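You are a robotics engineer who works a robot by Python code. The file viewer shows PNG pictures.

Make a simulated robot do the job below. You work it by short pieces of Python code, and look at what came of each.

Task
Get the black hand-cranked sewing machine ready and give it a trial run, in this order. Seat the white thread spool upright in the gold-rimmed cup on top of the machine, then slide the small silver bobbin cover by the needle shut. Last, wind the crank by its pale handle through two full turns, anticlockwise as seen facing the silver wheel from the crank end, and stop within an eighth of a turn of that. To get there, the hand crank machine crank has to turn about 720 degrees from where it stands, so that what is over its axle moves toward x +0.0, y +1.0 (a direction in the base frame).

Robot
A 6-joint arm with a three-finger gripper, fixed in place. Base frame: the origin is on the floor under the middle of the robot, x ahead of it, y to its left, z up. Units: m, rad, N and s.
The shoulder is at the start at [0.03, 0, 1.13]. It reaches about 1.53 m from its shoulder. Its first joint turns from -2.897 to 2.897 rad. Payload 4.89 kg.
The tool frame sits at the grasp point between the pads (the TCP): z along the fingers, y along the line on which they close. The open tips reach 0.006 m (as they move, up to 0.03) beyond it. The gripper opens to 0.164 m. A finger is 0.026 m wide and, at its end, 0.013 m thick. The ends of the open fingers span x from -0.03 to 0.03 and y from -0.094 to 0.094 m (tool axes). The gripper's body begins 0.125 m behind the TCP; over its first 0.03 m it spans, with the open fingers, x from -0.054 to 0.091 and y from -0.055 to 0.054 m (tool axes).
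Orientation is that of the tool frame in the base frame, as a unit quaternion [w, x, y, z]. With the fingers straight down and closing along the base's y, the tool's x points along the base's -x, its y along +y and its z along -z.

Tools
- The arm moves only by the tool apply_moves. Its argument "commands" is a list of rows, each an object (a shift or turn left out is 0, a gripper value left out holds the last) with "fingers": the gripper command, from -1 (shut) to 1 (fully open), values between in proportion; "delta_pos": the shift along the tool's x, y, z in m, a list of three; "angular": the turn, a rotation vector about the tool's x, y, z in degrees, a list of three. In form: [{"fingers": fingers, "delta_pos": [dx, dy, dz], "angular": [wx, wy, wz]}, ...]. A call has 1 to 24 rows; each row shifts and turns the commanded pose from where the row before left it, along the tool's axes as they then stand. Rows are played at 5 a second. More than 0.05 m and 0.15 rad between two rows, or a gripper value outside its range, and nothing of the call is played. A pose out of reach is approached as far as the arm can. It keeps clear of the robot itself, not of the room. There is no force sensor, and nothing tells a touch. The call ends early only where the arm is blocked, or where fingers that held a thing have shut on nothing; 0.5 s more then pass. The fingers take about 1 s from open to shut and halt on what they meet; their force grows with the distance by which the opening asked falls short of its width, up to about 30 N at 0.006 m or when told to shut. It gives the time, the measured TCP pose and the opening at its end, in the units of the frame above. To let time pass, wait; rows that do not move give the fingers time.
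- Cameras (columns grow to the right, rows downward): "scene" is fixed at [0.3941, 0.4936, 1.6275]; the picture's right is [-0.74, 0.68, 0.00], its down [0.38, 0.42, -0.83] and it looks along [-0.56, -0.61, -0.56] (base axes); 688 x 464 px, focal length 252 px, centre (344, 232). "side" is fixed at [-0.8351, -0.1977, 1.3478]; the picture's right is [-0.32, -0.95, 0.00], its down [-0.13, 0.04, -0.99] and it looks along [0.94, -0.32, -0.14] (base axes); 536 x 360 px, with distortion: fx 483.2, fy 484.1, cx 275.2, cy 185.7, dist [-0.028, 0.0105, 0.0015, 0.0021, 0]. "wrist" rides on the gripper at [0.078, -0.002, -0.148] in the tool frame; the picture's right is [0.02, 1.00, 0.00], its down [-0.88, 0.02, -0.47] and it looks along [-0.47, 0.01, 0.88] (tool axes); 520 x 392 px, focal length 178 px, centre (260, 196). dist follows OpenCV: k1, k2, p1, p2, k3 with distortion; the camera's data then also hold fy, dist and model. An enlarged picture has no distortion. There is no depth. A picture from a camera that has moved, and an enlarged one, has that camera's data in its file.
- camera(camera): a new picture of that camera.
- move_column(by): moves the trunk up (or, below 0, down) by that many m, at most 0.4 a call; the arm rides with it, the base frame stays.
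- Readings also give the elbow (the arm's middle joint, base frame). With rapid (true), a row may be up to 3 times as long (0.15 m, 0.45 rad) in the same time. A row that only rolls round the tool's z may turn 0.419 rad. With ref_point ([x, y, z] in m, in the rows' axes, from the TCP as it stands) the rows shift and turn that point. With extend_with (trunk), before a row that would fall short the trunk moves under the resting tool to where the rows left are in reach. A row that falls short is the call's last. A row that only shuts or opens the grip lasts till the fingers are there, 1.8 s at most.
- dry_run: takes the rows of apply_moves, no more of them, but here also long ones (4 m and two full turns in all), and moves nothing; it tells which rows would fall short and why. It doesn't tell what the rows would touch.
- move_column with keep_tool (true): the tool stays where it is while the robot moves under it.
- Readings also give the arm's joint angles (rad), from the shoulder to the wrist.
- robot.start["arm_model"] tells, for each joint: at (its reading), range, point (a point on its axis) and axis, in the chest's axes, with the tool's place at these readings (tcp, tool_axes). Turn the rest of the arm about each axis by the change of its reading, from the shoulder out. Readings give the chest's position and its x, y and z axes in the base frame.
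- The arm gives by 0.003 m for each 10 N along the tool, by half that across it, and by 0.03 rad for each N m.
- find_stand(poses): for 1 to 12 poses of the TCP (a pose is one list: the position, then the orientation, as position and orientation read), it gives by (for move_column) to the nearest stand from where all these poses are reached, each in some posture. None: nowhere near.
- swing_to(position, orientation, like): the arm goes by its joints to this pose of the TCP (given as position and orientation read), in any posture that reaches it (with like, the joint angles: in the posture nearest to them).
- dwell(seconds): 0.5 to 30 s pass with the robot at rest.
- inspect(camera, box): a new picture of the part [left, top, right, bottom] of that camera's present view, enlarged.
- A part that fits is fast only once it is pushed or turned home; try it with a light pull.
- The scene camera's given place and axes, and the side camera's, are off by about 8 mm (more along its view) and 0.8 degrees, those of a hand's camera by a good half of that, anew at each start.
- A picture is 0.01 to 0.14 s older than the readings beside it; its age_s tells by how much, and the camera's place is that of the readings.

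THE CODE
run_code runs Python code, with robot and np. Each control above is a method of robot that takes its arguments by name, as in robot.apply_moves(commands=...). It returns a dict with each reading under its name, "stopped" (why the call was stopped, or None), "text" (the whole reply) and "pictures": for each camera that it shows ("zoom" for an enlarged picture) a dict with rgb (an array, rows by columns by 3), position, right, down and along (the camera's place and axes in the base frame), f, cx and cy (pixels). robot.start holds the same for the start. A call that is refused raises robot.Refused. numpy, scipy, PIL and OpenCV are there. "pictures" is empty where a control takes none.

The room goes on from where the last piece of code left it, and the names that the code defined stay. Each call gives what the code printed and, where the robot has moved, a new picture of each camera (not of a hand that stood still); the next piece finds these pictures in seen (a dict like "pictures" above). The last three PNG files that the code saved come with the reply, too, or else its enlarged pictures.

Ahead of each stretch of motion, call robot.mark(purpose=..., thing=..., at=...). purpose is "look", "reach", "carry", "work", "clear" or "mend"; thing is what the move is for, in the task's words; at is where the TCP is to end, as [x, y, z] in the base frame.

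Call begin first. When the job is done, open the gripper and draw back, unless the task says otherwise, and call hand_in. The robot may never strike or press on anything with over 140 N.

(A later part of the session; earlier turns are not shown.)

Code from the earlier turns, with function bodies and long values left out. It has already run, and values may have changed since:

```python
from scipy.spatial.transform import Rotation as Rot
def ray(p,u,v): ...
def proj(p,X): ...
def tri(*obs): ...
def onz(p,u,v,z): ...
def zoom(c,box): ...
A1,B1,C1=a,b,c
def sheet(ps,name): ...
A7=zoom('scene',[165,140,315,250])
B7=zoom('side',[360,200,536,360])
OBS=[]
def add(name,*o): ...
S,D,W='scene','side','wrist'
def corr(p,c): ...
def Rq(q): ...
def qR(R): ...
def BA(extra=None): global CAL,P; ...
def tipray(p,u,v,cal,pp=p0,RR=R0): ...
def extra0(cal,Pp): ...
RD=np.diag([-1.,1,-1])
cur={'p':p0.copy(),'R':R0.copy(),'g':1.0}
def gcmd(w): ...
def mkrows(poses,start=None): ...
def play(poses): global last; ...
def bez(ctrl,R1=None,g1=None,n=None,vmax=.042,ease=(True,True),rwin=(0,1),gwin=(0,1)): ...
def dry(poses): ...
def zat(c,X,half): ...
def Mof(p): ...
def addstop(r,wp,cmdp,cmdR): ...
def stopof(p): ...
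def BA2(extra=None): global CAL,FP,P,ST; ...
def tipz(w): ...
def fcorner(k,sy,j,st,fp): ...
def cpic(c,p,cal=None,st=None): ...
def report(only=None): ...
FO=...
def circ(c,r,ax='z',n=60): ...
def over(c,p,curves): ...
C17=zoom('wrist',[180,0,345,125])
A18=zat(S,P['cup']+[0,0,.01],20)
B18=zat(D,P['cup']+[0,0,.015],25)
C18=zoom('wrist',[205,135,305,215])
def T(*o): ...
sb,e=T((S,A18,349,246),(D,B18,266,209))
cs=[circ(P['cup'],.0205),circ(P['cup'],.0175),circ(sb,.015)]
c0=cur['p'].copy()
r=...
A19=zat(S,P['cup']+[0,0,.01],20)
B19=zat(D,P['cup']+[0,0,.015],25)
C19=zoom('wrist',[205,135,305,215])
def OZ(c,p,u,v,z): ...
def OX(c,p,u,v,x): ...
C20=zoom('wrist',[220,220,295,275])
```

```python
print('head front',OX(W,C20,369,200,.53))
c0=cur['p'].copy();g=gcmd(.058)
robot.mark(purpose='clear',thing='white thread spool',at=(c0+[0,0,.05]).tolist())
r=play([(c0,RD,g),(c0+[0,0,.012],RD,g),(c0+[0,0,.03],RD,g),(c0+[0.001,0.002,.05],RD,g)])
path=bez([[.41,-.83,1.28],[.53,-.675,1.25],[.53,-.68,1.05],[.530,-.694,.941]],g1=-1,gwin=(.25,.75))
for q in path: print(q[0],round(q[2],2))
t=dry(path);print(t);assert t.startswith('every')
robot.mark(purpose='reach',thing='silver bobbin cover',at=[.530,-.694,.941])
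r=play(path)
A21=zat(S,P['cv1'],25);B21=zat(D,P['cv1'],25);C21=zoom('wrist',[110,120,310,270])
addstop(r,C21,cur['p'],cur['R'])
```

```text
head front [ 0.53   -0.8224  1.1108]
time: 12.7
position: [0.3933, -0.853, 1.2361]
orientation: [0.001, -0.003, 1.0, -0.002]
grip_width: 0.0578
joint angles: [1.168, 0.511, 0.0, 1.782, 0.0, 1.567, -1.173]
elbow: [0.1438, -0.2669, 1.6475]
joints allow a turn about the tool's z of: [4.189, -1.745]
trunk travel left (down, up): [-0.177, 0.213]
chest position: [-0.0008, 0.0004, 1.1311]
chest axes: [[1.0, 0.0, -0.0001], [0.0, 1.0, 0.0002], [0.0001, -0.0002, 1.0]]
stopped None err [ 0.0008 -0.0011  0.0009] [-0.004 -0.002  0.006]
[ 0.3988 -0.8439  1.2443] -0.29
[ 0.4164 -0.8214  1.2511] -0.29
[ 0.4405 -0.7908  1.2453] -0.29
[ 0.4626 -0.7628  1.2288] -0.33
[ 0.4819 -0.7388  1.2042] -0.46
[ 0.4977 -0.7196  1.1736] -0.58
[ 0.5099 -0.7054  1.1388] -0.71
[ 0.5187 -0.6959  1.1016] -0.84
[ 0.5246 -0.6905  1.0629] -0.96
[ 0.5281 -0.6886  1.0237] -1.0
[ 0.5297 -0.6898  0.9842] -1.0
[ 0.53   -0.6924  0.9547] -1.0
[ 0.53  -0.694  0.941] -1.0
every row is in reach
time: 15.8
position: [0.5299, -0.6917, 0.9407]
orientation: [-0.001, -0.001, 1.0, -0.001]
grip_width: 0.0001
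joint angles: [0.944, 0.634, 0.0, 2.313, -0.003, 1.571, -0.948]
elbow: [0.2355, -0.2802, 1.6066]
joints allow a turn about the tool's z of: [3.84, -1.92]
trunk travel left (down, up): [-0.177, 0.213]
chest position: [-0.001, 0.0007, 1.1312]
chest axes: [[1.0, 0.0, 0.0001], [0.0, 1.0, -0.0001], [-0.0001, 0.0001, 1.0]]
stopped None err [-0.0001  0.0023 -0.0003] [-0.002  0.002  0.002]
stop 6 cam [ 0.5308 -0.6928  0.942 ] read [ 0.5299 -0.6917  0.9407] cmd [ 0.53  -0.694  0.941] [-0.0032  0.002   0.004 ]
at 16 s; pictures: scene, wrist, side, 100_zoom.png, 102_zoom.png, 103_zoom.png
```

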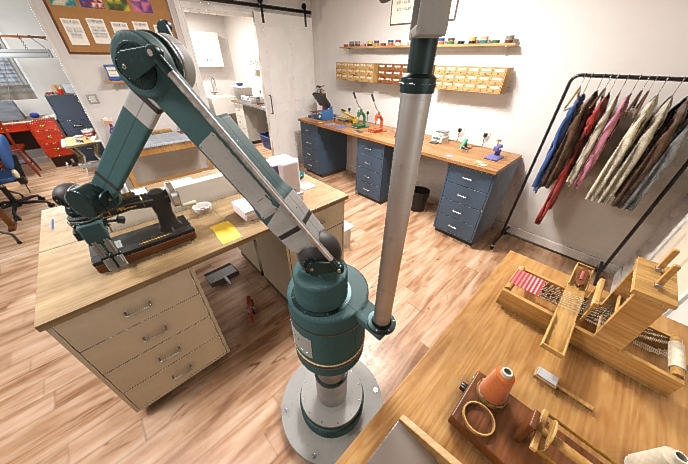

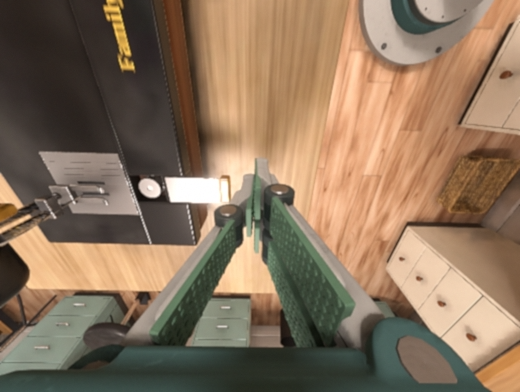

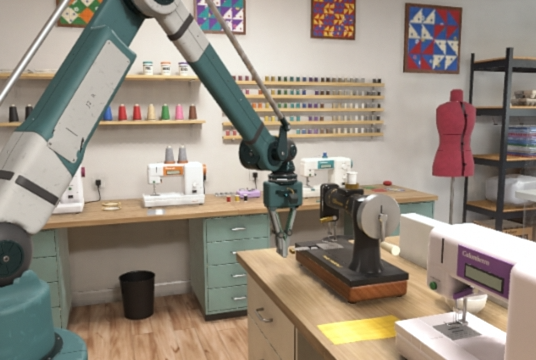

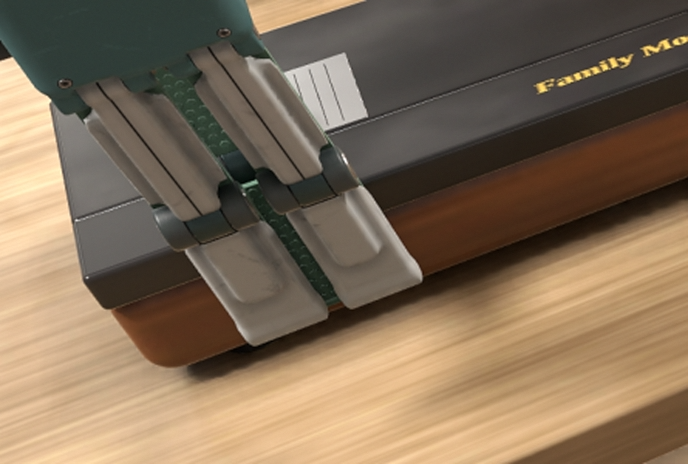

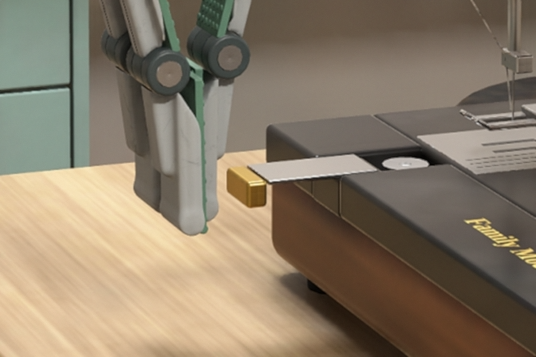

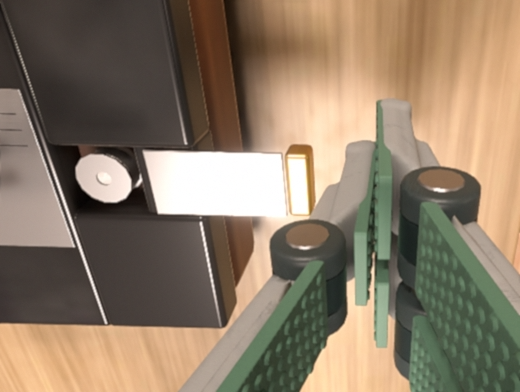

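```python
add('bobbin',(W,C21,104,179));add('cv1',(W,C21,282,153));add('cv2',(W,C21,286,216));add('cv3',(W,C21,143,150));add('cv4',(W,C21,157,213));add('np1',(W,C21,20,90));add('np3',(W,C21,74,247));add('bed1',(W,C21,223,326))
print('thumb back',OX(D,B21,218,205,.5175))
robot.mark(purpose='work',thing='silver bobbin cover',at=[.530,-.744,.941])
r=play([(np.array([.530,y,.941]),RD,-1) for y in (-.701,-.709,-.718,-.727,-.735,-.741,-.744)])
A22=zat(S,P['cv3'],25);B22=zat(D,P['cv3'],20);C22=zoom('wrist',[150,140,280,240])
addstop(r,C22,cur['p'],cur['R'])
for n in ('np1','np3','bed1'): print(n,proj(cpic(D,B22),P[n]),proj(cpic(W,C22),P[n]))
```

```text
thumb back [ 0.5175 -0.7055  0.9202]
time: 17.4
position: [0.5309, -0.7387, 0.9403]
orientation: [-0.002, -0.002, 1.0, 0.002]
grip_width: 0.0001
joint angles: [0.976, 0.686, 0.0, 2.269, 0.0, 1.578, -0.979]
elbow: [0.2402, -0.312, 1.5902]
joints allow a turn about the tool's z of: [3.84, -1.92]
trunk travel left (down, up): [-0.177, 0.213]
chest position: [-0.0008, 0.001, 1.1311]
chest axes: [[1.0, 0.0, -0.0001], [0.0, 1.0, -0.0004], [0.0001, 0.0004, 1.0]]
stopped None err [ 0.0009  0.0053 -0.0007] [0.004 0.004 0.004]
stop 7 cam [ 0.5313 -0.7394  0.938 ] read [ 0.5309 -0.7387  0.9403] cmd [ 0.53  -0.744  0.941] [0.003  0.0048 0.0042]
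np1 [388.42   180.4514] [78.4481 57.0479]
np3 [315.8963 134.8054] [125.9665 298.1564]
bed1 [129.2428 120.3793] [339.026  420.6659]
at 17 s; pictures: scene, wrist, side, 107_zoom.png, 109_zoom.png, 110_zoom.png
```

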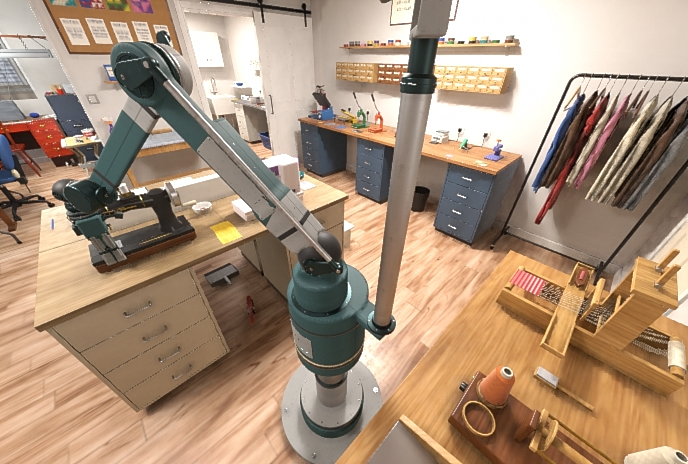

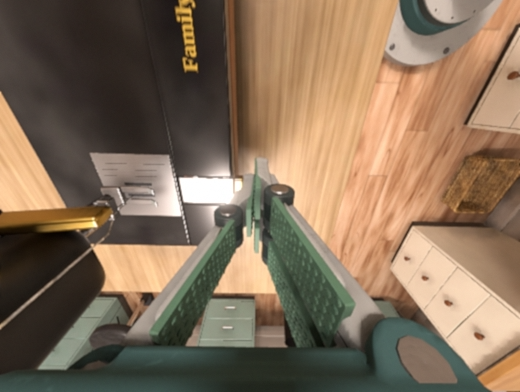

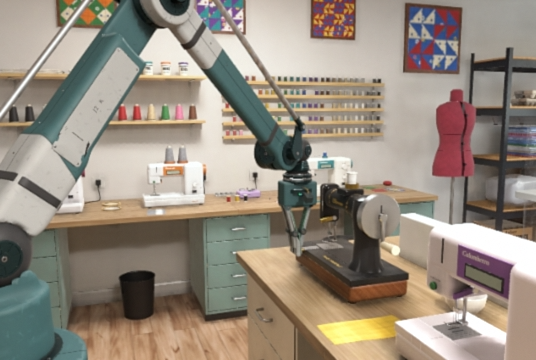

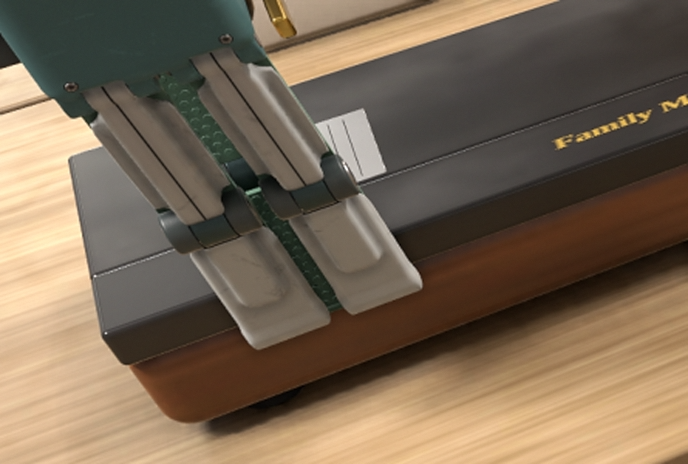

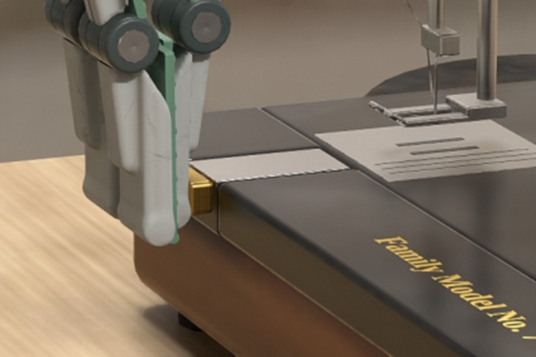

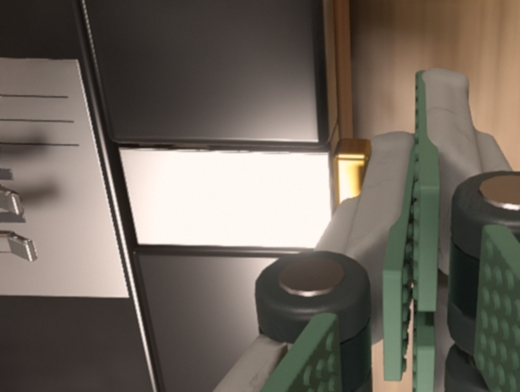

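```python
print('cover inner',T((W,C22,119,149),(D,B22,351,168)),'outer',T((W,C22,330,153),(D,B22,215,182)))
add('np1',(W,C22,78,59));add('np3',(W,C22,128,297))
BA2();report()
A23=zoom('scene',[158,178,208,212]);B23=zoom('side',[350,188,410,262]);B24=zoom('side',[370,232,410,262])
```

```text
cover inner (array([ 0.5176, -0.8117,  0.9287]), [0.0003, 0.0003]) outer (array([ 0.5173, -0.7606,  0.9287]), [0.0002, 0.0002])
{'scene': array([-0.0029, -0.004 ,  0.0034, -0.0063,  0.0155, -0.0036]), 'side': array([ 0.0025, -0.0014,  0.0057, -0.0095,  0.005 ,  0.0018]), 'wrist': array([ 0.005 , -0.0033,  0.0007, -0.0007,  0.0032, -0.006 ])} [-0.0003  0.      0.0001]
[ 0.0002  0.0001  0.0002 -0.0012 -0.0001  0.0013 -0.0014  0.0002  0.0003]
[-0.0003 -0.0001 -0.0003 -0.0001  0.0005 -0.0003 -0.0002  0.0002  0.0006]
[-0.0002 -0.0002 -0.0002 -0.0001 -0.      0.      0.0005 -0.0002 -0.0004]
[ 0.0006  0.0007  0.0001  0.0017 -0.0005 -0.0005  0.0007 -0.0002 -0.0004]
[ 0.  0. -0. -0.  0.  0. -0. -0.  0.]
[-0.  0. -0.  0. -0. -0.  0. -0. -0.]
[-0.0006 -0.0004  0.0002 -0.      0.     -0.0003  0.      0.     -0.    ]
[ 0.0001  0.0003  0.0001 -0.     -0.0001 -0.0001  0.      0.     -0.    ]
bed1 [ 0.6039 -0.762   0.928 ] [[0.5, -0.1], [-0.3, -0.2], [1.1, 0.6], [-1.4, -1.2], [0.3, 0.6]]
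bed2 [ 0.2168 -0.7612  0.9275] [[0.6, 0.7], [0.1, -0.1], [-1.8, -0.5], [-0.2, 0.5], [1.4, -0.1]]
bed3 [ 0.2174 -0.9336  0.9277] [[-0.3, 0.9], [-0.1, 0.8], [-4.9, -1.1], [0.5, 0.7]]
bobbin [ 0.5307 -0.7983  0.9261] [[-1.0, -1.0], [-0.3, 0.9], [0.1, -0.1], [0.1, -0.3]]
cup [ 0.3959 -0.8544  1.1479] [[-0.2, -1.4], [-0.2, -0.5], [0.6, 0.7], [-0.8, 0.6], [-0.2, 0.1]]
cv1 [ 0.5172 -0.728   0.9282] [[0.9, 0.0], [0.3, 2.0], [-0.7, -0.0], [0.0, 0.2], [0.3, 0.5]]
cv2 [ 0.5439 -0.7289  0.9281] [[-0.7, 1.1], [-0.7, -0.2], [-0.5, -0.6], [0.4, 0.3], [-0.4, -0.4]]
cv3 [ 0.5171 -0.7791  0.9287] [[-0.0, -0.6], [-0.4, 0.8], [-0.1, 0.2], [0.0, -0.0]]
cv4 [ 0.5438 -0.7795  0.9289] [[-0.0, -0.0], [0.3, -0.5], [0.7, -0.1], [-0.3, -0.0]]
desk [ 0.7983 -0.6119  0.8569] [[0.5, 0.2], [0.3, -0.4], [0.1, 0.7]]
green [-0.1004 -0.766   1.0257] [[0.1, 0.3], [0.1, -0.2]]
hend [ 0.155  -0.8511  1.0149] [[-0.2, -0.5], [-0.2, 0.4]]
np1 [ 0.4956 -0.8161  0.9297] [[-0.1, 0.9], [1.4, -1.2], [-0.1, 0.9], [-0.3, -0.2], [0.4, -0.2]]
np2 [ 0.4957 -0.8854  0.9294] [[-0.2, -0.7], [0.9, -0.2], [0.6, -0.0]]
np3 [ 0.5608 -0.8168  0.9291] [[-0.4, 0.2], [-0.9, 0.2], [0.2, -0.8], [0.0, -0.5], [-0.3, 0.4]]
pur1 [-0.1602 -0.7699  1.1206] [[0.0, 0.2], [0.0, -0.1]]
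sb [ 0.3995 -0.8551  1.1733] [[0.1, 0.5], [0.2, -0.7]]
slot_b [-0.1204 -0.7696  1.0749] [[-0.2, -0.5], [-0.1, 0.3]]
slot_t [-0.1189 -0.7701  1.1217] [[0.1, 0.5], [0.1, -0.3]]
spool [ 0.3185 -0.6277  0.9045] [[0.3, -0.4], [0.6, -1.2], [0.2, 1.2], [0.2, -1.0], [-0.4, -0.5], [-0.0, 0.2]]
[[-0.0, 1.1], [0.4, 0.3], [-1.4, -1.0], [0.0, 0.2], [1.5, 0.2], [-0.6, -6.7], [0.7, -0.6], [0.4, 0.1], [0.3, -0.1], [0.0, -0.2], [-0.3, 0.0], [-0.4, 1.1], [0.7, -1.6], [1.1, 0.7], [-0.2, 1.2], [-0.5, 0.3], [0.5, 0.4], [0.2, -0.0], [-0.4, 0.1], [-1.2, -0.5], [0.9, -0.5], [-0.0, -0.8], [-1.1, 0.3]]
at 17 s; pictures: 112_zoom.png, 113_zoom.png, 114_zoom.png
```

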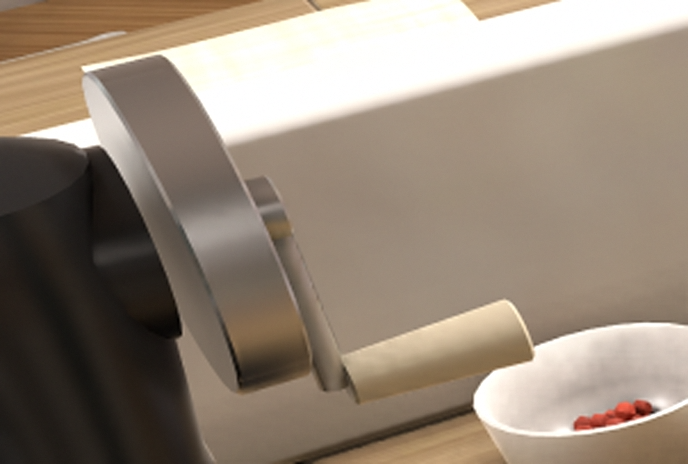

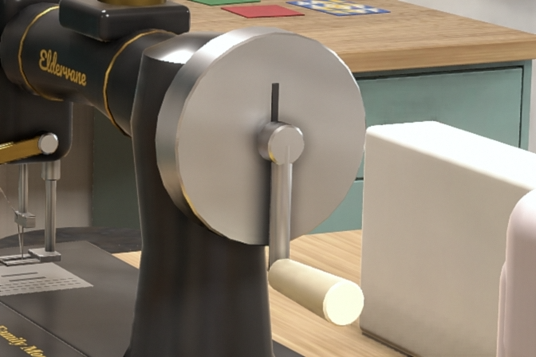

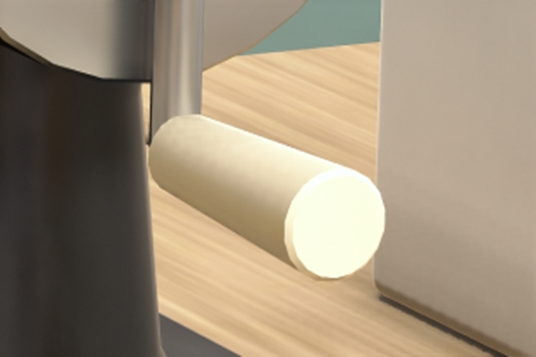

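```python
robot.mark(purpose='work',thing='silver bobbin cover',at=[.530,-.747,.941])
r=play([(np.array([.530,y,.941]),RD,-1) for y in (-.7458,-.747)])
B25=zat(D,P['cv3'],20);C25=zoom('wrist',[150,140,280,240])
addstop(r,C25,cur['p'],cur['R'])
print(B25['cx'],B22['cx'],B25['cy'],B22['cy'])
sheet([B22,B25],'o1.png');sheet([C22,C25],'o2.png')
```

```text
time: 17.9
position: [0.5309, -0.7392, 0.9404]
orientation: [-0.002, -0.001, 1.0, 0.005]
grip_width: 0.0001
joint angles: [0.977, 0.689, 0.0, 2.267, 0.003, 1.583, -0.979]
elbow: [0.2431, -0.318, 1.588]
joints allow a turn about the tool's z of: [3.84, -1.92]
trunk travel left (down, up): [-0.177, 0.213]
chest position: [-0.0012, 0.0006, 1.1306]
chest axes: [[1.0, 0.0, 0.0001], [0.0, 1.0, -0.0007], [-0.0001, 0.0007, 1.0]]
stopped None err [ 0.0009  0.0078 -0.0006] [0.01  0.004 0.002]
stop 8 cam [ 0.532  -0.7394  0.9399] read [ 0.5309 -0.7392  0.9404] cmd [ 0.53  -0.747  0.941] [0.0094 0.0041 0.0041]
-47.7 -47.7 -386.2 -386.2
at 18 s; pictures: scene, wrist, side, o1.png, o2.png
```

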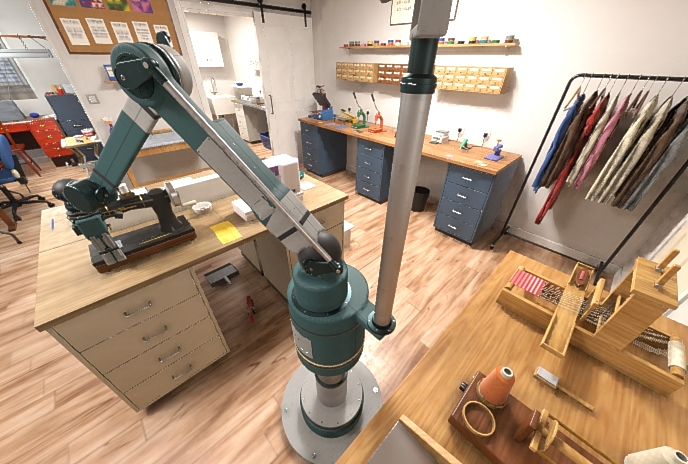

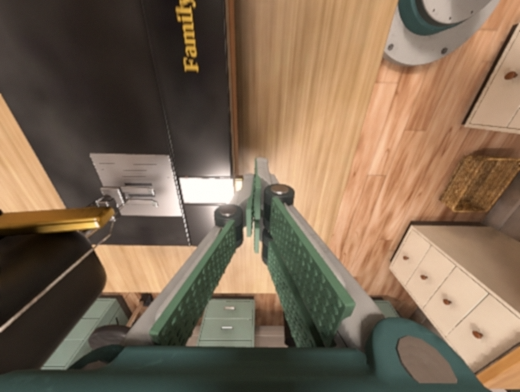

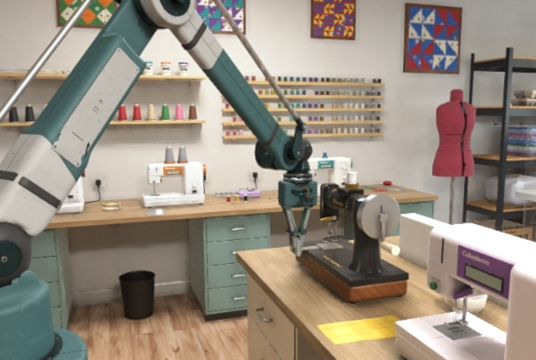

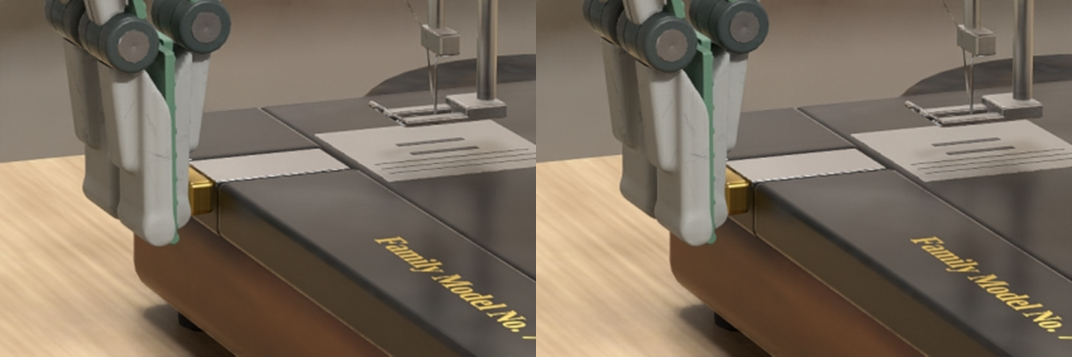

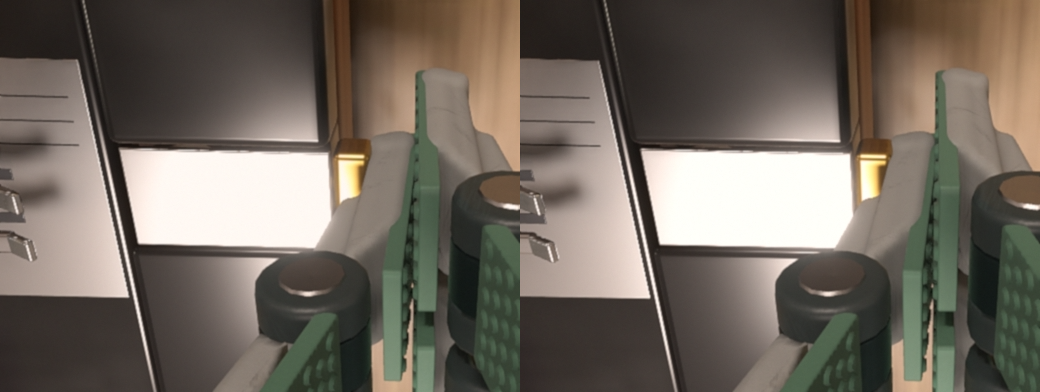

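```python
hub,e=T((S,A23,280,205),(D,B23,286,143));print('hub',hub,e)
he,e=T((S,A23,519,329),(D,B24,338,224));print('hend',he,e)
hb,e=T((S,A23,351,379),(D,B24,192,160));print('hbase',hb,e)
for x in (.228,.232,.236): print(OX(D,B23,270,138,x))
yc,zc=-.8525,1.0895
def crankcurves(yc,zc,Rr,xw=(.236,.258),xh=(.155,.216),xhub=.217,rw=.06,rh=.011,ang=0):
    hy,hz=yc-Rr*np.sin(ang),zc-Rr*np.cos(ang)
    return [circ([xw[0],yc,zc],rw,'x'),circ([xw[1],yc,zc],rw,'x'),circ([xhub,yc,zc],.011,'x'),circ([xh[0],hy,hz],.012,'x'),circ([xh[1],hy,hz],.0105,'x')]
cs=crankcurves(yc,zc,.075)
sheet([over(S,A23,cs),over(D,B23,cs),over(W,C17,cs[:2])],'o1.png')
# obstacles
print('box',T((D,B23,366,128),(W,robot.start['pictures']['wrist'],37,136)))
print('bowl',T((S,A7,184,275),(D,B7,328,215)))
print('white machine head corner',T((S,A7,318,125),(D,B7,255,65)))
```

```text
hub [ 0.2123 -0.8493  1.0852] [0.0006, 0.0006]
hend [ 0.1544 -0.8503  1.0149] [0.0002, 0.0002]
hbase [ 0.2115 -0.8514  1.0138] [0.0004, 0.0004]
[ 0.228  -0.8495  1.0852]
[ 0.232  -0.8519  1.0842]
[ 0.236  -0.8544  1.0832]
box (array([ 0.5298, -1.0768,  0.9851]), [0.0405, 0.0405])
bowl (array([ 0.0972, -1.0233,  0.9006]), [0.0043, 0.0043])
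white machine head corner (array([-0.0557, -0.8014,  1.1332]), [0.0125, 0.0125])
at 18 s; pictures: o1.png
```

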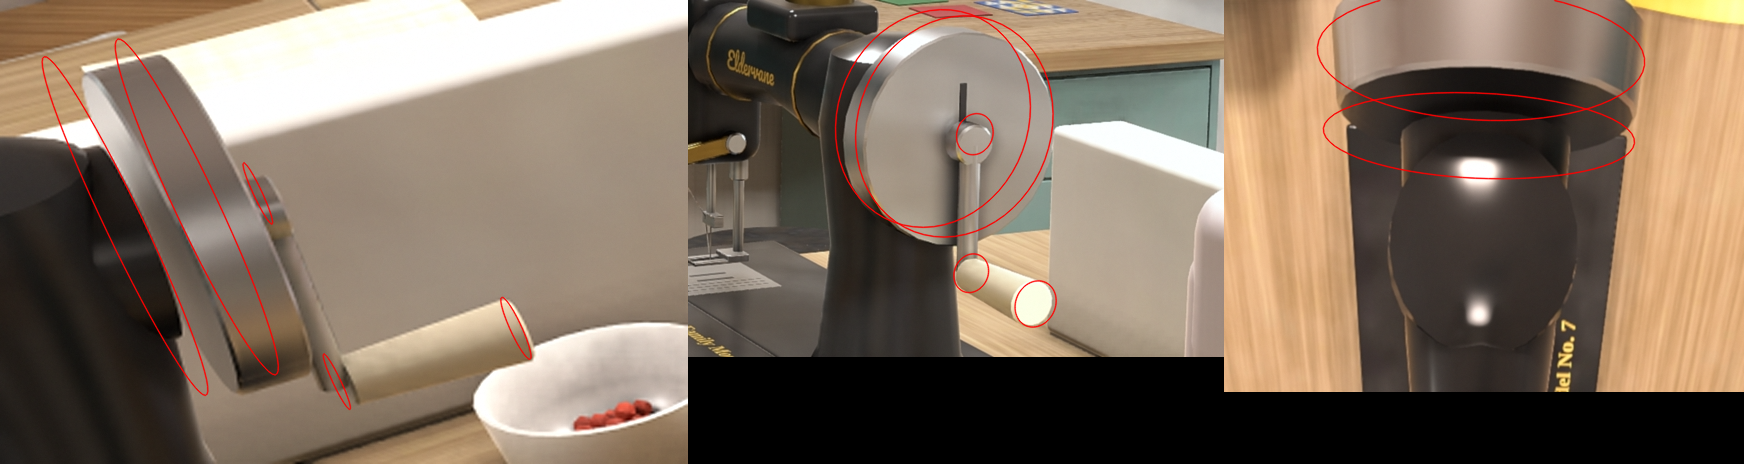

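```python
from scipy.spatial import cKDTree
def boxpts(lo,hi,s=.005):
    g=np.meshgrid(*[np.linspace(a,b,max(2,int((b-a)/s)+1)) for a,b in zip(lo,hi)]);return np.c_[g[0].ravel(),g[1].ravel(),g[2].ravel()]
def cylx(x0,x1,y,z,r):
    q=boxpts([x0,y-r,z-r],[x1,y+r,z+r],.002);return q[np.hypot(q[:,1]-y,q[:,2]-z)<=r+.0005]
ENV={'bed':boxpts([.216,-.935,.857],[.605,-.761,.929]),'tab':boxpts([.517,-.762,.918],[.544,-.752,.929]),'head':boxpts([.505,-.88,1.01],[.565,-.82,1.14]),'lever':boxpts([.49,-.86,1.01],[.505,-.803,1.03]),
'arm':boxpts([.26,-.885,1.05],[.51,-.82,1.14]),'pillar':boxpts([.25,-.895,.93],[.34,-.805,1.135]),'spool':boxpts([.375,-.875,1.13],[.417,-.834,1.18]),'wheel':cylx(.227,.249,-.85,1.085,.058),'hub':cylx(.211,.23,-.85,1.085,.012),'rod':boxpts([.211,-.857,1.005],[.223,-.844,1.085]),'handle':cylx(.154,.211,-.851,1.0145,.012),'white':boxpts([-.2,-.9,.86],[-.05,-.7,1.15],.01)}
TR={k:cKDTree(v) for k,v in ENV.items()}
def hand(w):
    t=tipz(w)
    return np.vstack([boxpts([-.031,w/2,t-.03],[.031,w/2+.014,t]),boxpts([-.031,w/2,-.125],[.031,max(w/2+.024,.045),t-.05]),boxpts([-.014,-w/2-.014,t-.03],[.014,-w/2,t]),boxpts([-.015,-max(w/2+.024,.045),-.125],[.015,-w/2,t-.05]),boxpts([-.054,-.055,-.2],[.095,.055,-.125],.008)])
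def clear(path):
    for p,R,g in path:
        H=hand((g+1)/2*.164)@R.T+p
        d={k:t.query(H)[0].min() for k,t in TR.items()};k=min(d,key=d.get)
        print(p,round(g,2),k,round(d[k],3))
Rt=Rot.from_euler('y',-8,degrees=True).as_matrix()@RD
G=np.array([.171,-.8508,1.0145])-Rt[:,2]*.008
pre=G-Rt[:,2]*.055
print(G,pre)
path=bez([[.53,-.66,.96],[.32,-.68,1.05],[.09,-.65,1.12],[.155,-.84,1.13],pre],R1=Rt,g1=gcmd(.055),rwin=(.1,.8),gwin=(.4,.9))
clear(path);print(len(path),dry(path))
cs=crankcurves(-.8498,1.085,.0705,xw=(.228,.248),xh=(.1544,.211),xhub=.212,rw=.057,ang=.015)
sheet([over(S,A23,cs),over(D,B23,cs),over(W,C17,cs[:2])],'o1.png')
```

```text
[ 0.1699 -0.8508  1.0224] [ 0.1622 -0.8508  1.0769]
[ 0.5276 -0.7333  0.945 ] -1.0 tab 0.005
[ 0.5096 -0.7119  0.9575] -1.0 tab 0.026
[ 0.4754 -0.6968  0.9752] -1.0 tab 0.054
[ 0.4384 -0.689   0.9922] -1.0 pillar 0.061
[ 0.4006 -0.6853  1.0087] -1.0 pillar 0.065
[ 0.3623 -0.6847  1.0248] -1.0 pillar 0.066
[ 0.324  -0.6871  1.0405] -0.92 pillar 0.068
[ 0.286  -0.6927  1.056 ] -0.82 wheel 0.057
[ 0.2486 -0.7025  1.071 ] -0.71 wheel 0.044
[ 0.213  -0.718   1.0853] -0.61 wheel 0.032
[ 0.1815 -0.7417  1.0977] -0.51 wheel 0.033
[ 0.1598 -0.7759  1.1051] -0.41 hub 0.041
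[ 0.1542 -0.8165  1.1022] -0.33 wheel 0.038
[ 0.1593 -0.8437  1.089 ] -0.33 hub 0.029
[ 0.1622 -0.8508  1.0769] -0.33 hub 0.023
15 every row is in reach
at 18 s; pictures: scene, wrist, side, o1.png
```

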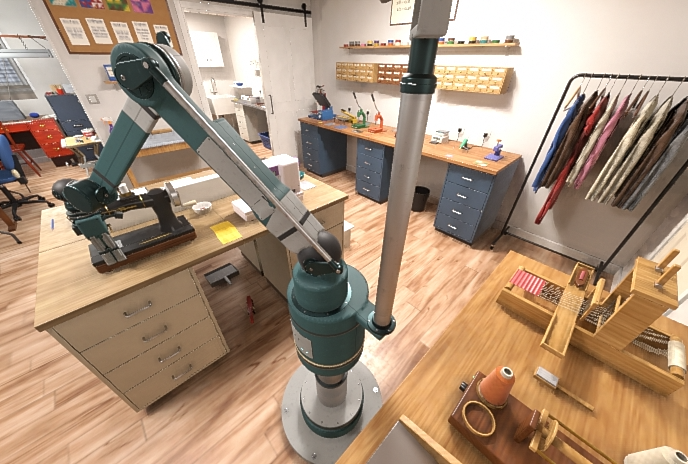

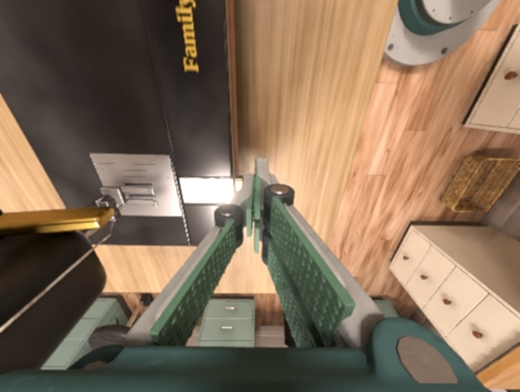

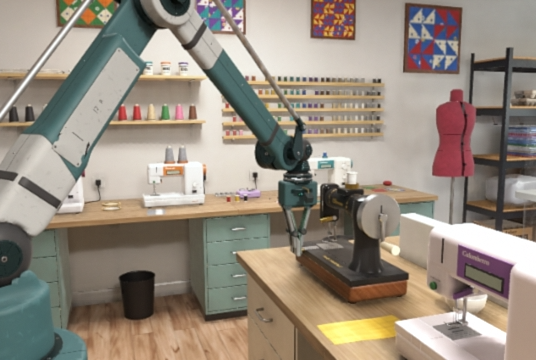

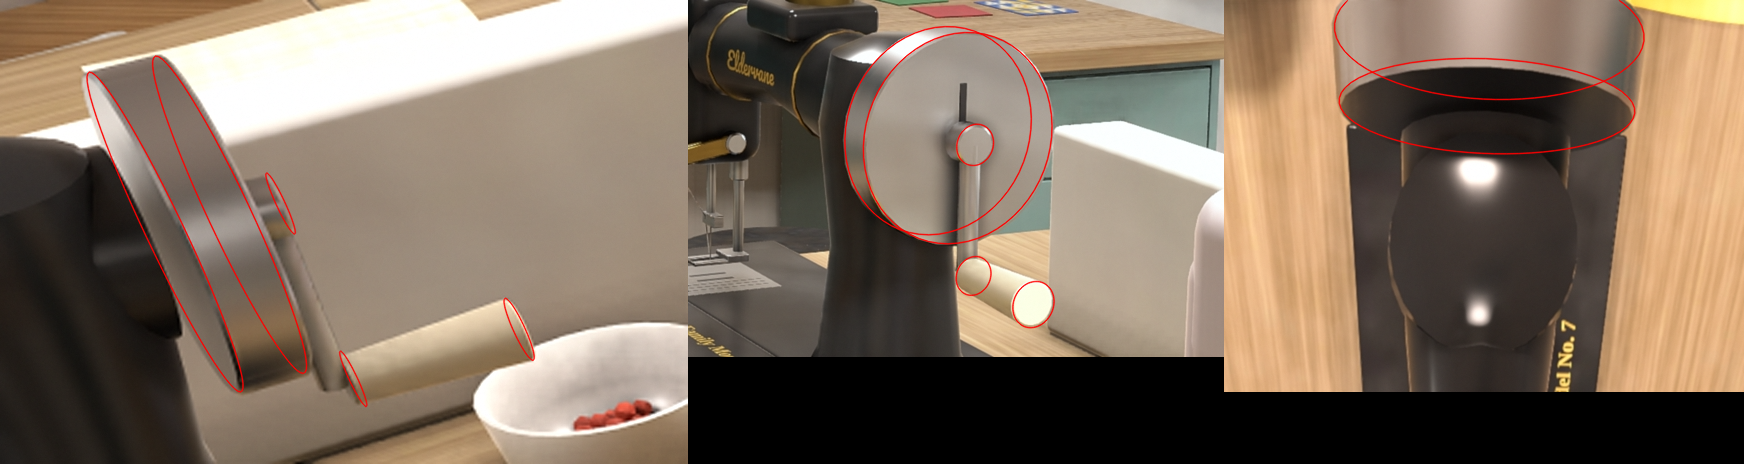

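```python
robot.mark(purpose='reach',thing='pale crank handle',at=G.tolist())
r=play(path)
A26=zat(S,[.18,-.85,1.05],25);B26=zat(D,[.18,-.85,1.06],40);C26=zoom('wrist',[175,130,335,270])
k=addstop(r,C26,cur['p'],cur['R'])
sheet([over(S,A26,cs),over(D,B26,cs)],'o1.png');sheet([C26,over(W,C26,cs)],'o2.png')
sheet([zat(S,P['cv3'],25),zat(S,P['cup'],20)],'o3.png')
```

```text
time: 21.4
position: [0.1632, -0.8501, 1.0791]
orientation: [0.071, -0.002, 0.997, 0.001]
grip_width: 0.0552
joint angles: [1.464, 0.503, 0.0, 2.103, 0.143, 1.56, -1.47]
elbow: [0.0603, -0.2846, 1.6502]
joints allow a turn about the tool's z of: [4.363, -1.396]
trunk travel left (down, up): [-0.177, 0.213]
chest position: [0.0001, -0.0007, 1.131]
chest axes: [[1.0, 0.0, 0.0], [0.0, 1.0, -0.0002], [0.0, 0.0002, 1.0]]
stopped None err [0.001  0.0007 0.0022] [ 0.0017 -0.0026  0.0041]
stop 9 cam [ 0.1632 -0.8515  1.079 ] read [ 0.1632 -0.8501  1.0791] cmd [ 0.1622 -0.8508  1.0769] [ 0.0024 -0.0019  0.0046]
at 21 s; pictures: scene, wrist, side, o1.png, o2.png, o3.png
```

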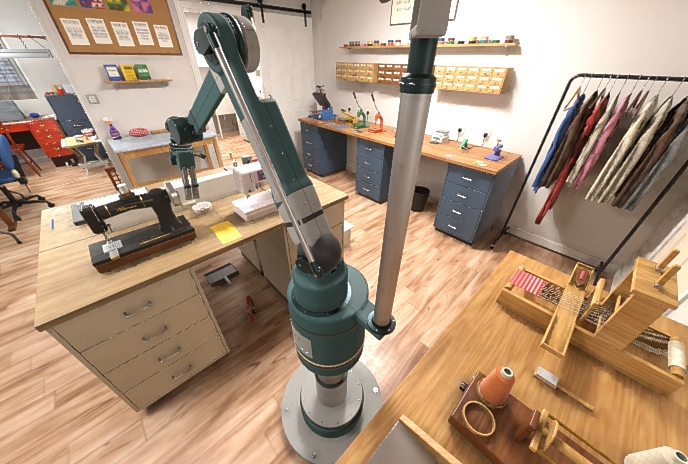

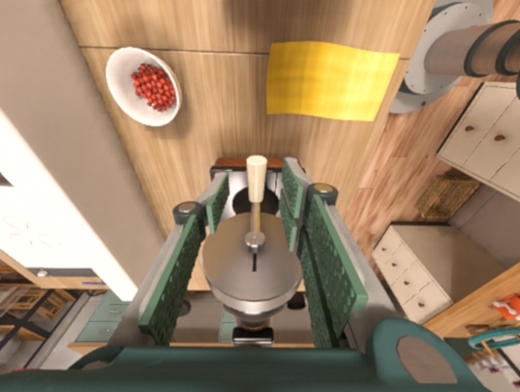

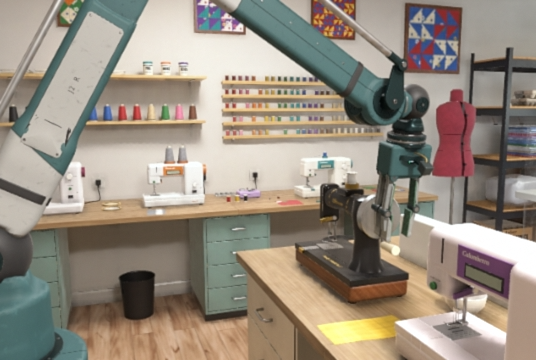

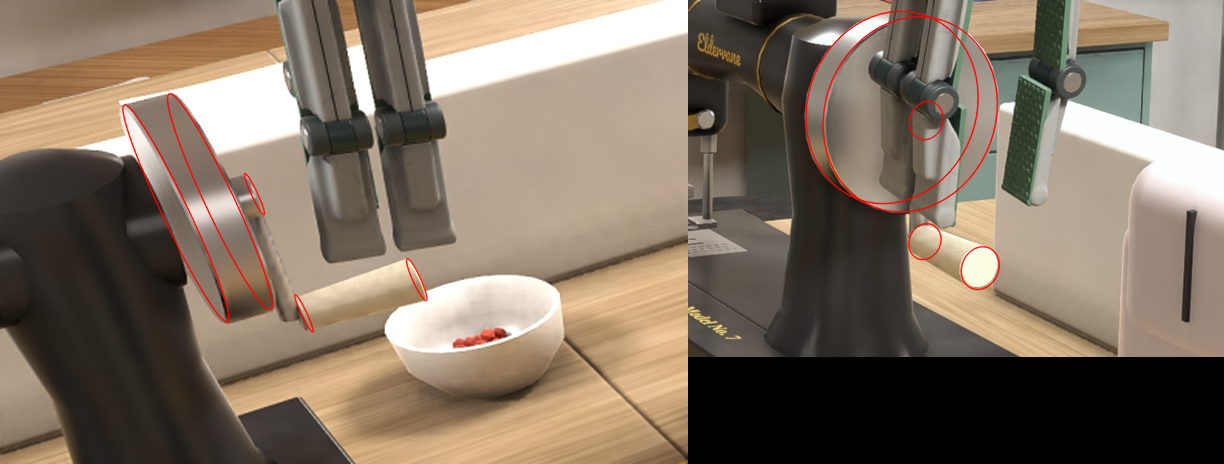

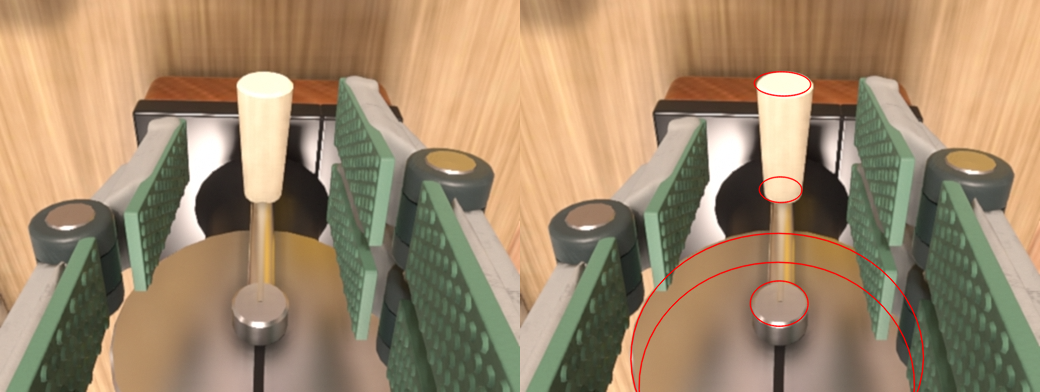

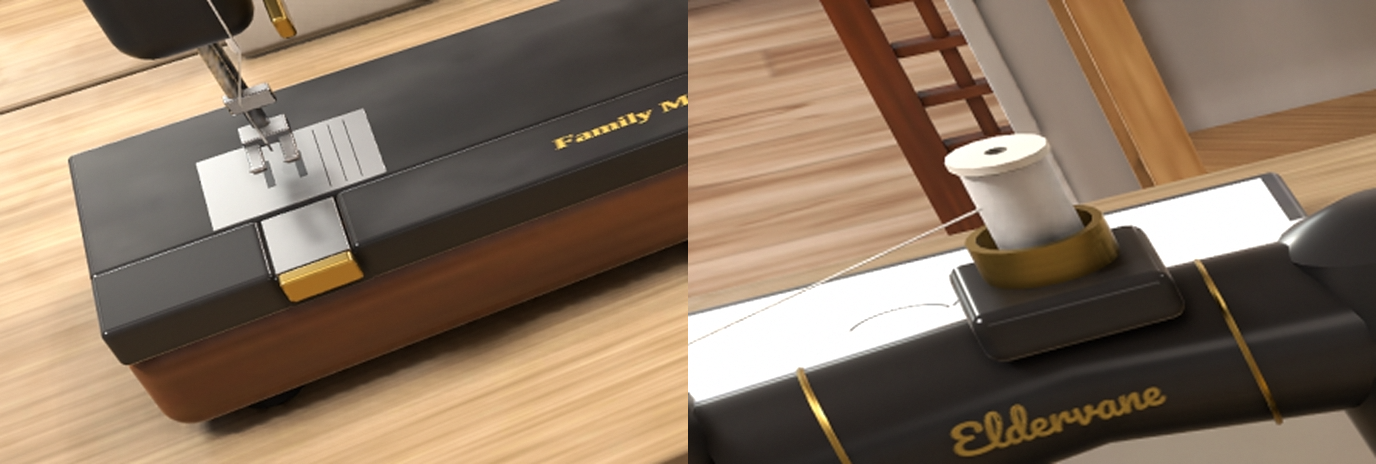

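```python
OBS[:]=[o for o in OBS if o[0]!='hend']
add('hub',(S,A23,280,205),(D,B23,286,143),(W,C26,260,303));add('hend',(S,A23,519,329),(D,B24,338,224),(W,C26,265,84))
FO+=[(W,C26,9,186,118,-1,0),(W,C26,9,340,79,1,2),(D,B26,9,267,227,1,2),(D,B26,9,339,207,-1,0)]
BA2();report(['hub','hend','cup'])
G=np.array([.1705,P['hend'][1],P['hend'][2]])-Rt[:,2]*.008
print(G)
robot.mark(purpose='reach',thing='pale crank handle',at=G.tolist())
path=bez([G],n=4);path.append((G,Rt,gcmd(.0185)))
r=play(path)
A27=zat(S,[.18,-.85,1.05],25);B27=zat(D,[.18,-.85,1.06],40);C27=zoom('wrist',[175,140,335,290])
k=addstop(r,C27,cur['p'],cur['R'])
```

```text
{'scene': array([-0.003 , -0.004 ,  0.0035, -0.0061,  0.0155, -0.0035]), 'side': array([ 0.0021, -0.0012,  0.0069, -0.0094,  0.0053,  0.0014]), 'wrist': array([ 0.005 , -0.0032,  0.0005, -0.0007,  0.0031, -0.0061])} [-0.0003  0.      0.0002]
[ 0.0002  0.0001  0.0001 -0.0011 -0.0001  0.0012 -0.0015  0.0002  0.0003]
[-0.0002 -0.0001 -0.0003 -0.0001  0.0004 -0.0004 -0.0003  0.0001  0.0005]
[-0.0001 -0.0002 -0.0002 -0.0001 -0.      0.      0.0003 -0.0002 -0.0005]
[ 0.0007  0.0009  0.0001  0.0017 -0.0005 -0.0005  0.0006 -0.0002 -0.0004]
[ 0.  0.  0. -0.  0.  0.  0. -0. -0.]
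[-0.  0. -0. -0.  0.  0.  0.  0.  0.]
[-0.0006 -0.0004  0.0002 -0.      0.     -0.0003  0.      0.     -0.    ]
[ 0.0002  0.0003  0.0001 -0.     -0.0001 -0.0001  0.      0.     -0.    ]
[-0. -0. -0.  0.  0.  0. -0. -0. -0.]
[-0.0001 -0.0002 -0.0001 -0.0001  0.      0.0001  0.0003  0.      0.0002]
cup [ 0.396  -0.8542  1.1481] [[-0.2, -1.2], [-0.1, -0.7], [0.7, 1.0], [-0.7, 0.4], [-0.2, 0.1]]
hend [ 0.1544 -0.8498  1.0154] [[0.1, -0.6], [-0.7, 0.5], [-0.2, 0.0]]
hub [ 0.2124 -0.8494  1.0851] [[-0.5, -0.9], [0.3, 1.4], [0.2, 0.1]]
[[-0.1, 0.9], [0.3, 0.2], [-1.3, -0.9], [0.0, 0.3], [1.6, 0.1], [-0.5, -6.7], [0.7, -0.6], [0.4, 0.1], [0.3, 0.0], [0.0, -0.1], [-0.2, -0.1], [-0.4, 1.1], [0.7, -1.5], [1.2, 0.9], [-0.2, 1.2], [-0.5, 0.2], [0.6, 0.4], [0.2, -0.1], [-0.3, 0.1], [-1.2, -0.5], [0.9, -0.4], [-0.0, -0.7], [-1.0, 0.4], [0.1, 0.8], [-0.6, -1.0], [-0.3, 0.0], [-0.6, -0.6]]
[ 0.1694 -0.8498  1.0233]
time: 23.1
position: [0.1696, -0.8513, 1.0225]
orientation: [0.072, -0.001, 0.997, -0.001]
grip_width: 0.0229
joint angles: [1.457, 0.553, 0.0, 2.19, 0.143, 1.553, -1.461]
elbow: [0.0661, -0.3071, 1.6331]
joints allow a turn about the tool's z of: [4.363, -1.396]
trunk travel left (down, up): [-0.177, 0.213]
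chest position: [0.0002, -0.0008, 1.1309]
chest axes: [[1.0, 0.0, 0.0], [0.0, 1.0, 0.0], [0.0, 0.0, 1.0]]
stopped None err [ 0.0002 -0.0015 -0.0008] [-0.0021 -0.0046  0.0019]
stop 10 cam [ 0.1702 -0.8506  1.022 ] read [ 0.1696 -0.8513  1.0225] cmd [ 0.1694 -0.8498  1.0233] [-0.0024 -0.0038  0.003 ]
at 23 s; pictures: scene, wrist, side, 135_zoom.png, 137_zoom.png, 138_zoom.png
```

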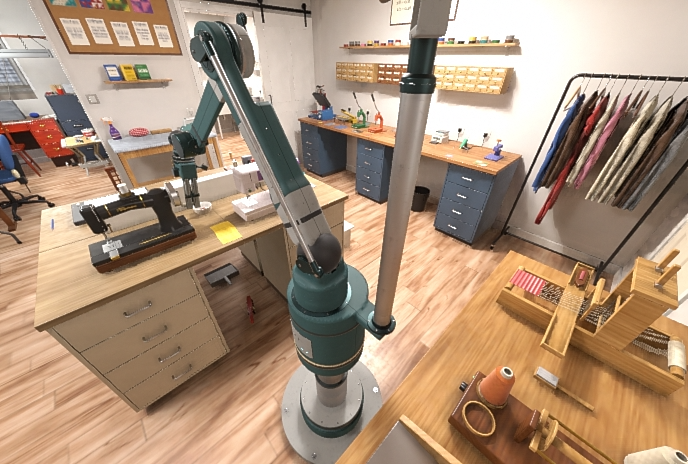

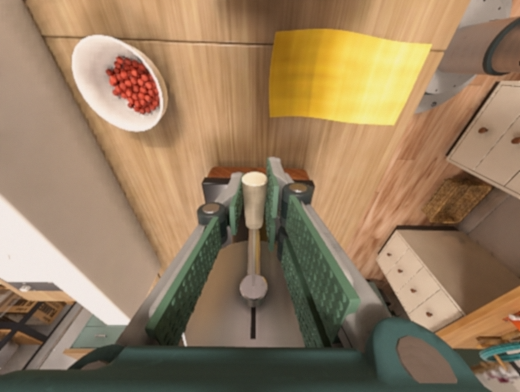

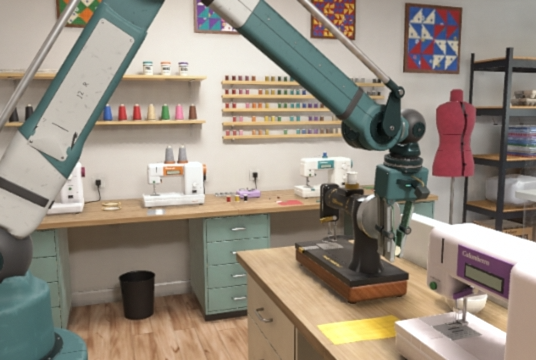

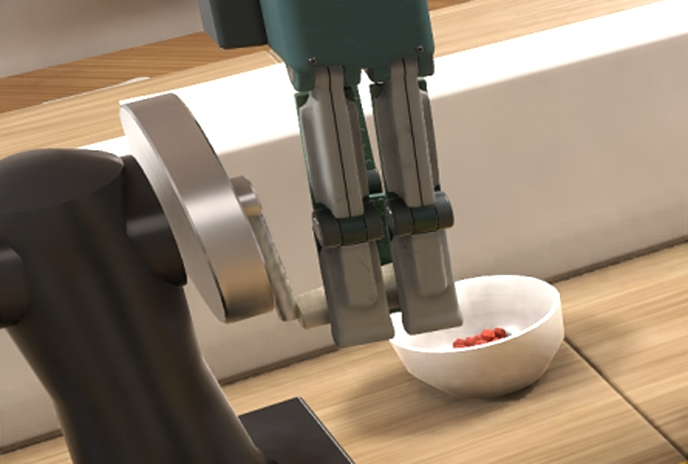

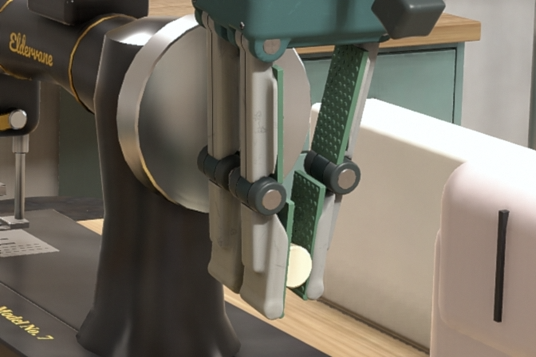

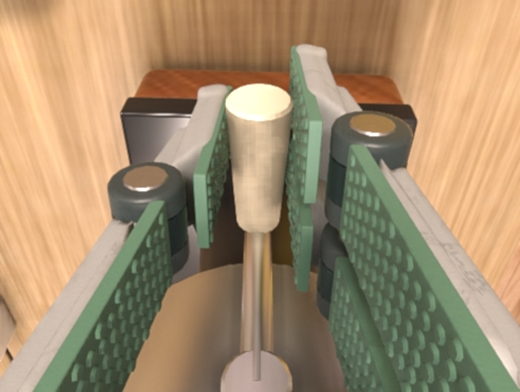

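```python
RC=.0702;gc=cur['g']
Cc=np.array([G[0],-.8496,G[2]+RC])
def cp(a): a=np.radians(a);return Cc+RC*np.array([0,-np.sin(a),-np.cos(a)])
angs=[6,16,30,45,60,75,90,105,120,135,150,165,180]
path=[(cp(a),Rt,gc) for a in angs]
t=dry([(cp(a),Rt,gc) for a in range(15,361,15)]);print(t);assert t.startswith('every')
robot.mark(purpose='work',thing='pale crank handle',at=cp(720).tolist())
r=play(path)
def crankcheck(r):
    A=zat(S,[.18,-.85,1.085],30);B=zat(D,[.18,-.85,1.085],50);C=zoom('wrist',[175,140,335,290])
    addstop(r,C,cur['p'],cur['R'])
    sheet([A,B,C],'o1.png');return A,B,C
A28,B28,C28=crankcheck(r)
```

```text
every row is in reach
time: 26.3
position: [0.1723, -0.8528, 1.1673]
orientation: [0.069, 0.0, 0.998, -0.004]
grip_width: 0.0229
joint angles: [1.454, 0.435, 0.0, 1.958, 0.138, 1.546, -1.456]
elbow: [0.0586, -0.2496, 1.6677]
joints allow a turn about the tool's z of: [4.363, -1.396]
trunk travel left (down, up): [-0.177, 0.213]
chest position: [-0.0, -0.0007, 1.1309]
chest axes: [[1.0, 0.0001, 0.0002], [-0.0001, 1.0, 0.0], [-0.0002, 0.0, 1.0]]
stopped None err [ 0.0029 -0.0032  0.0036] [-0.008   0.0016 -0.0006]
stop 11 cam [ 0.1712 -0.8529  1.1671] read [ 0.1723 -0.8528  1.1673] cmd [ 0.1694 -0.8496  1.1637] [-0.0085  0.0012  0.0017]
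at 26 s; pictures: scene, wrist, side, o1.png
```

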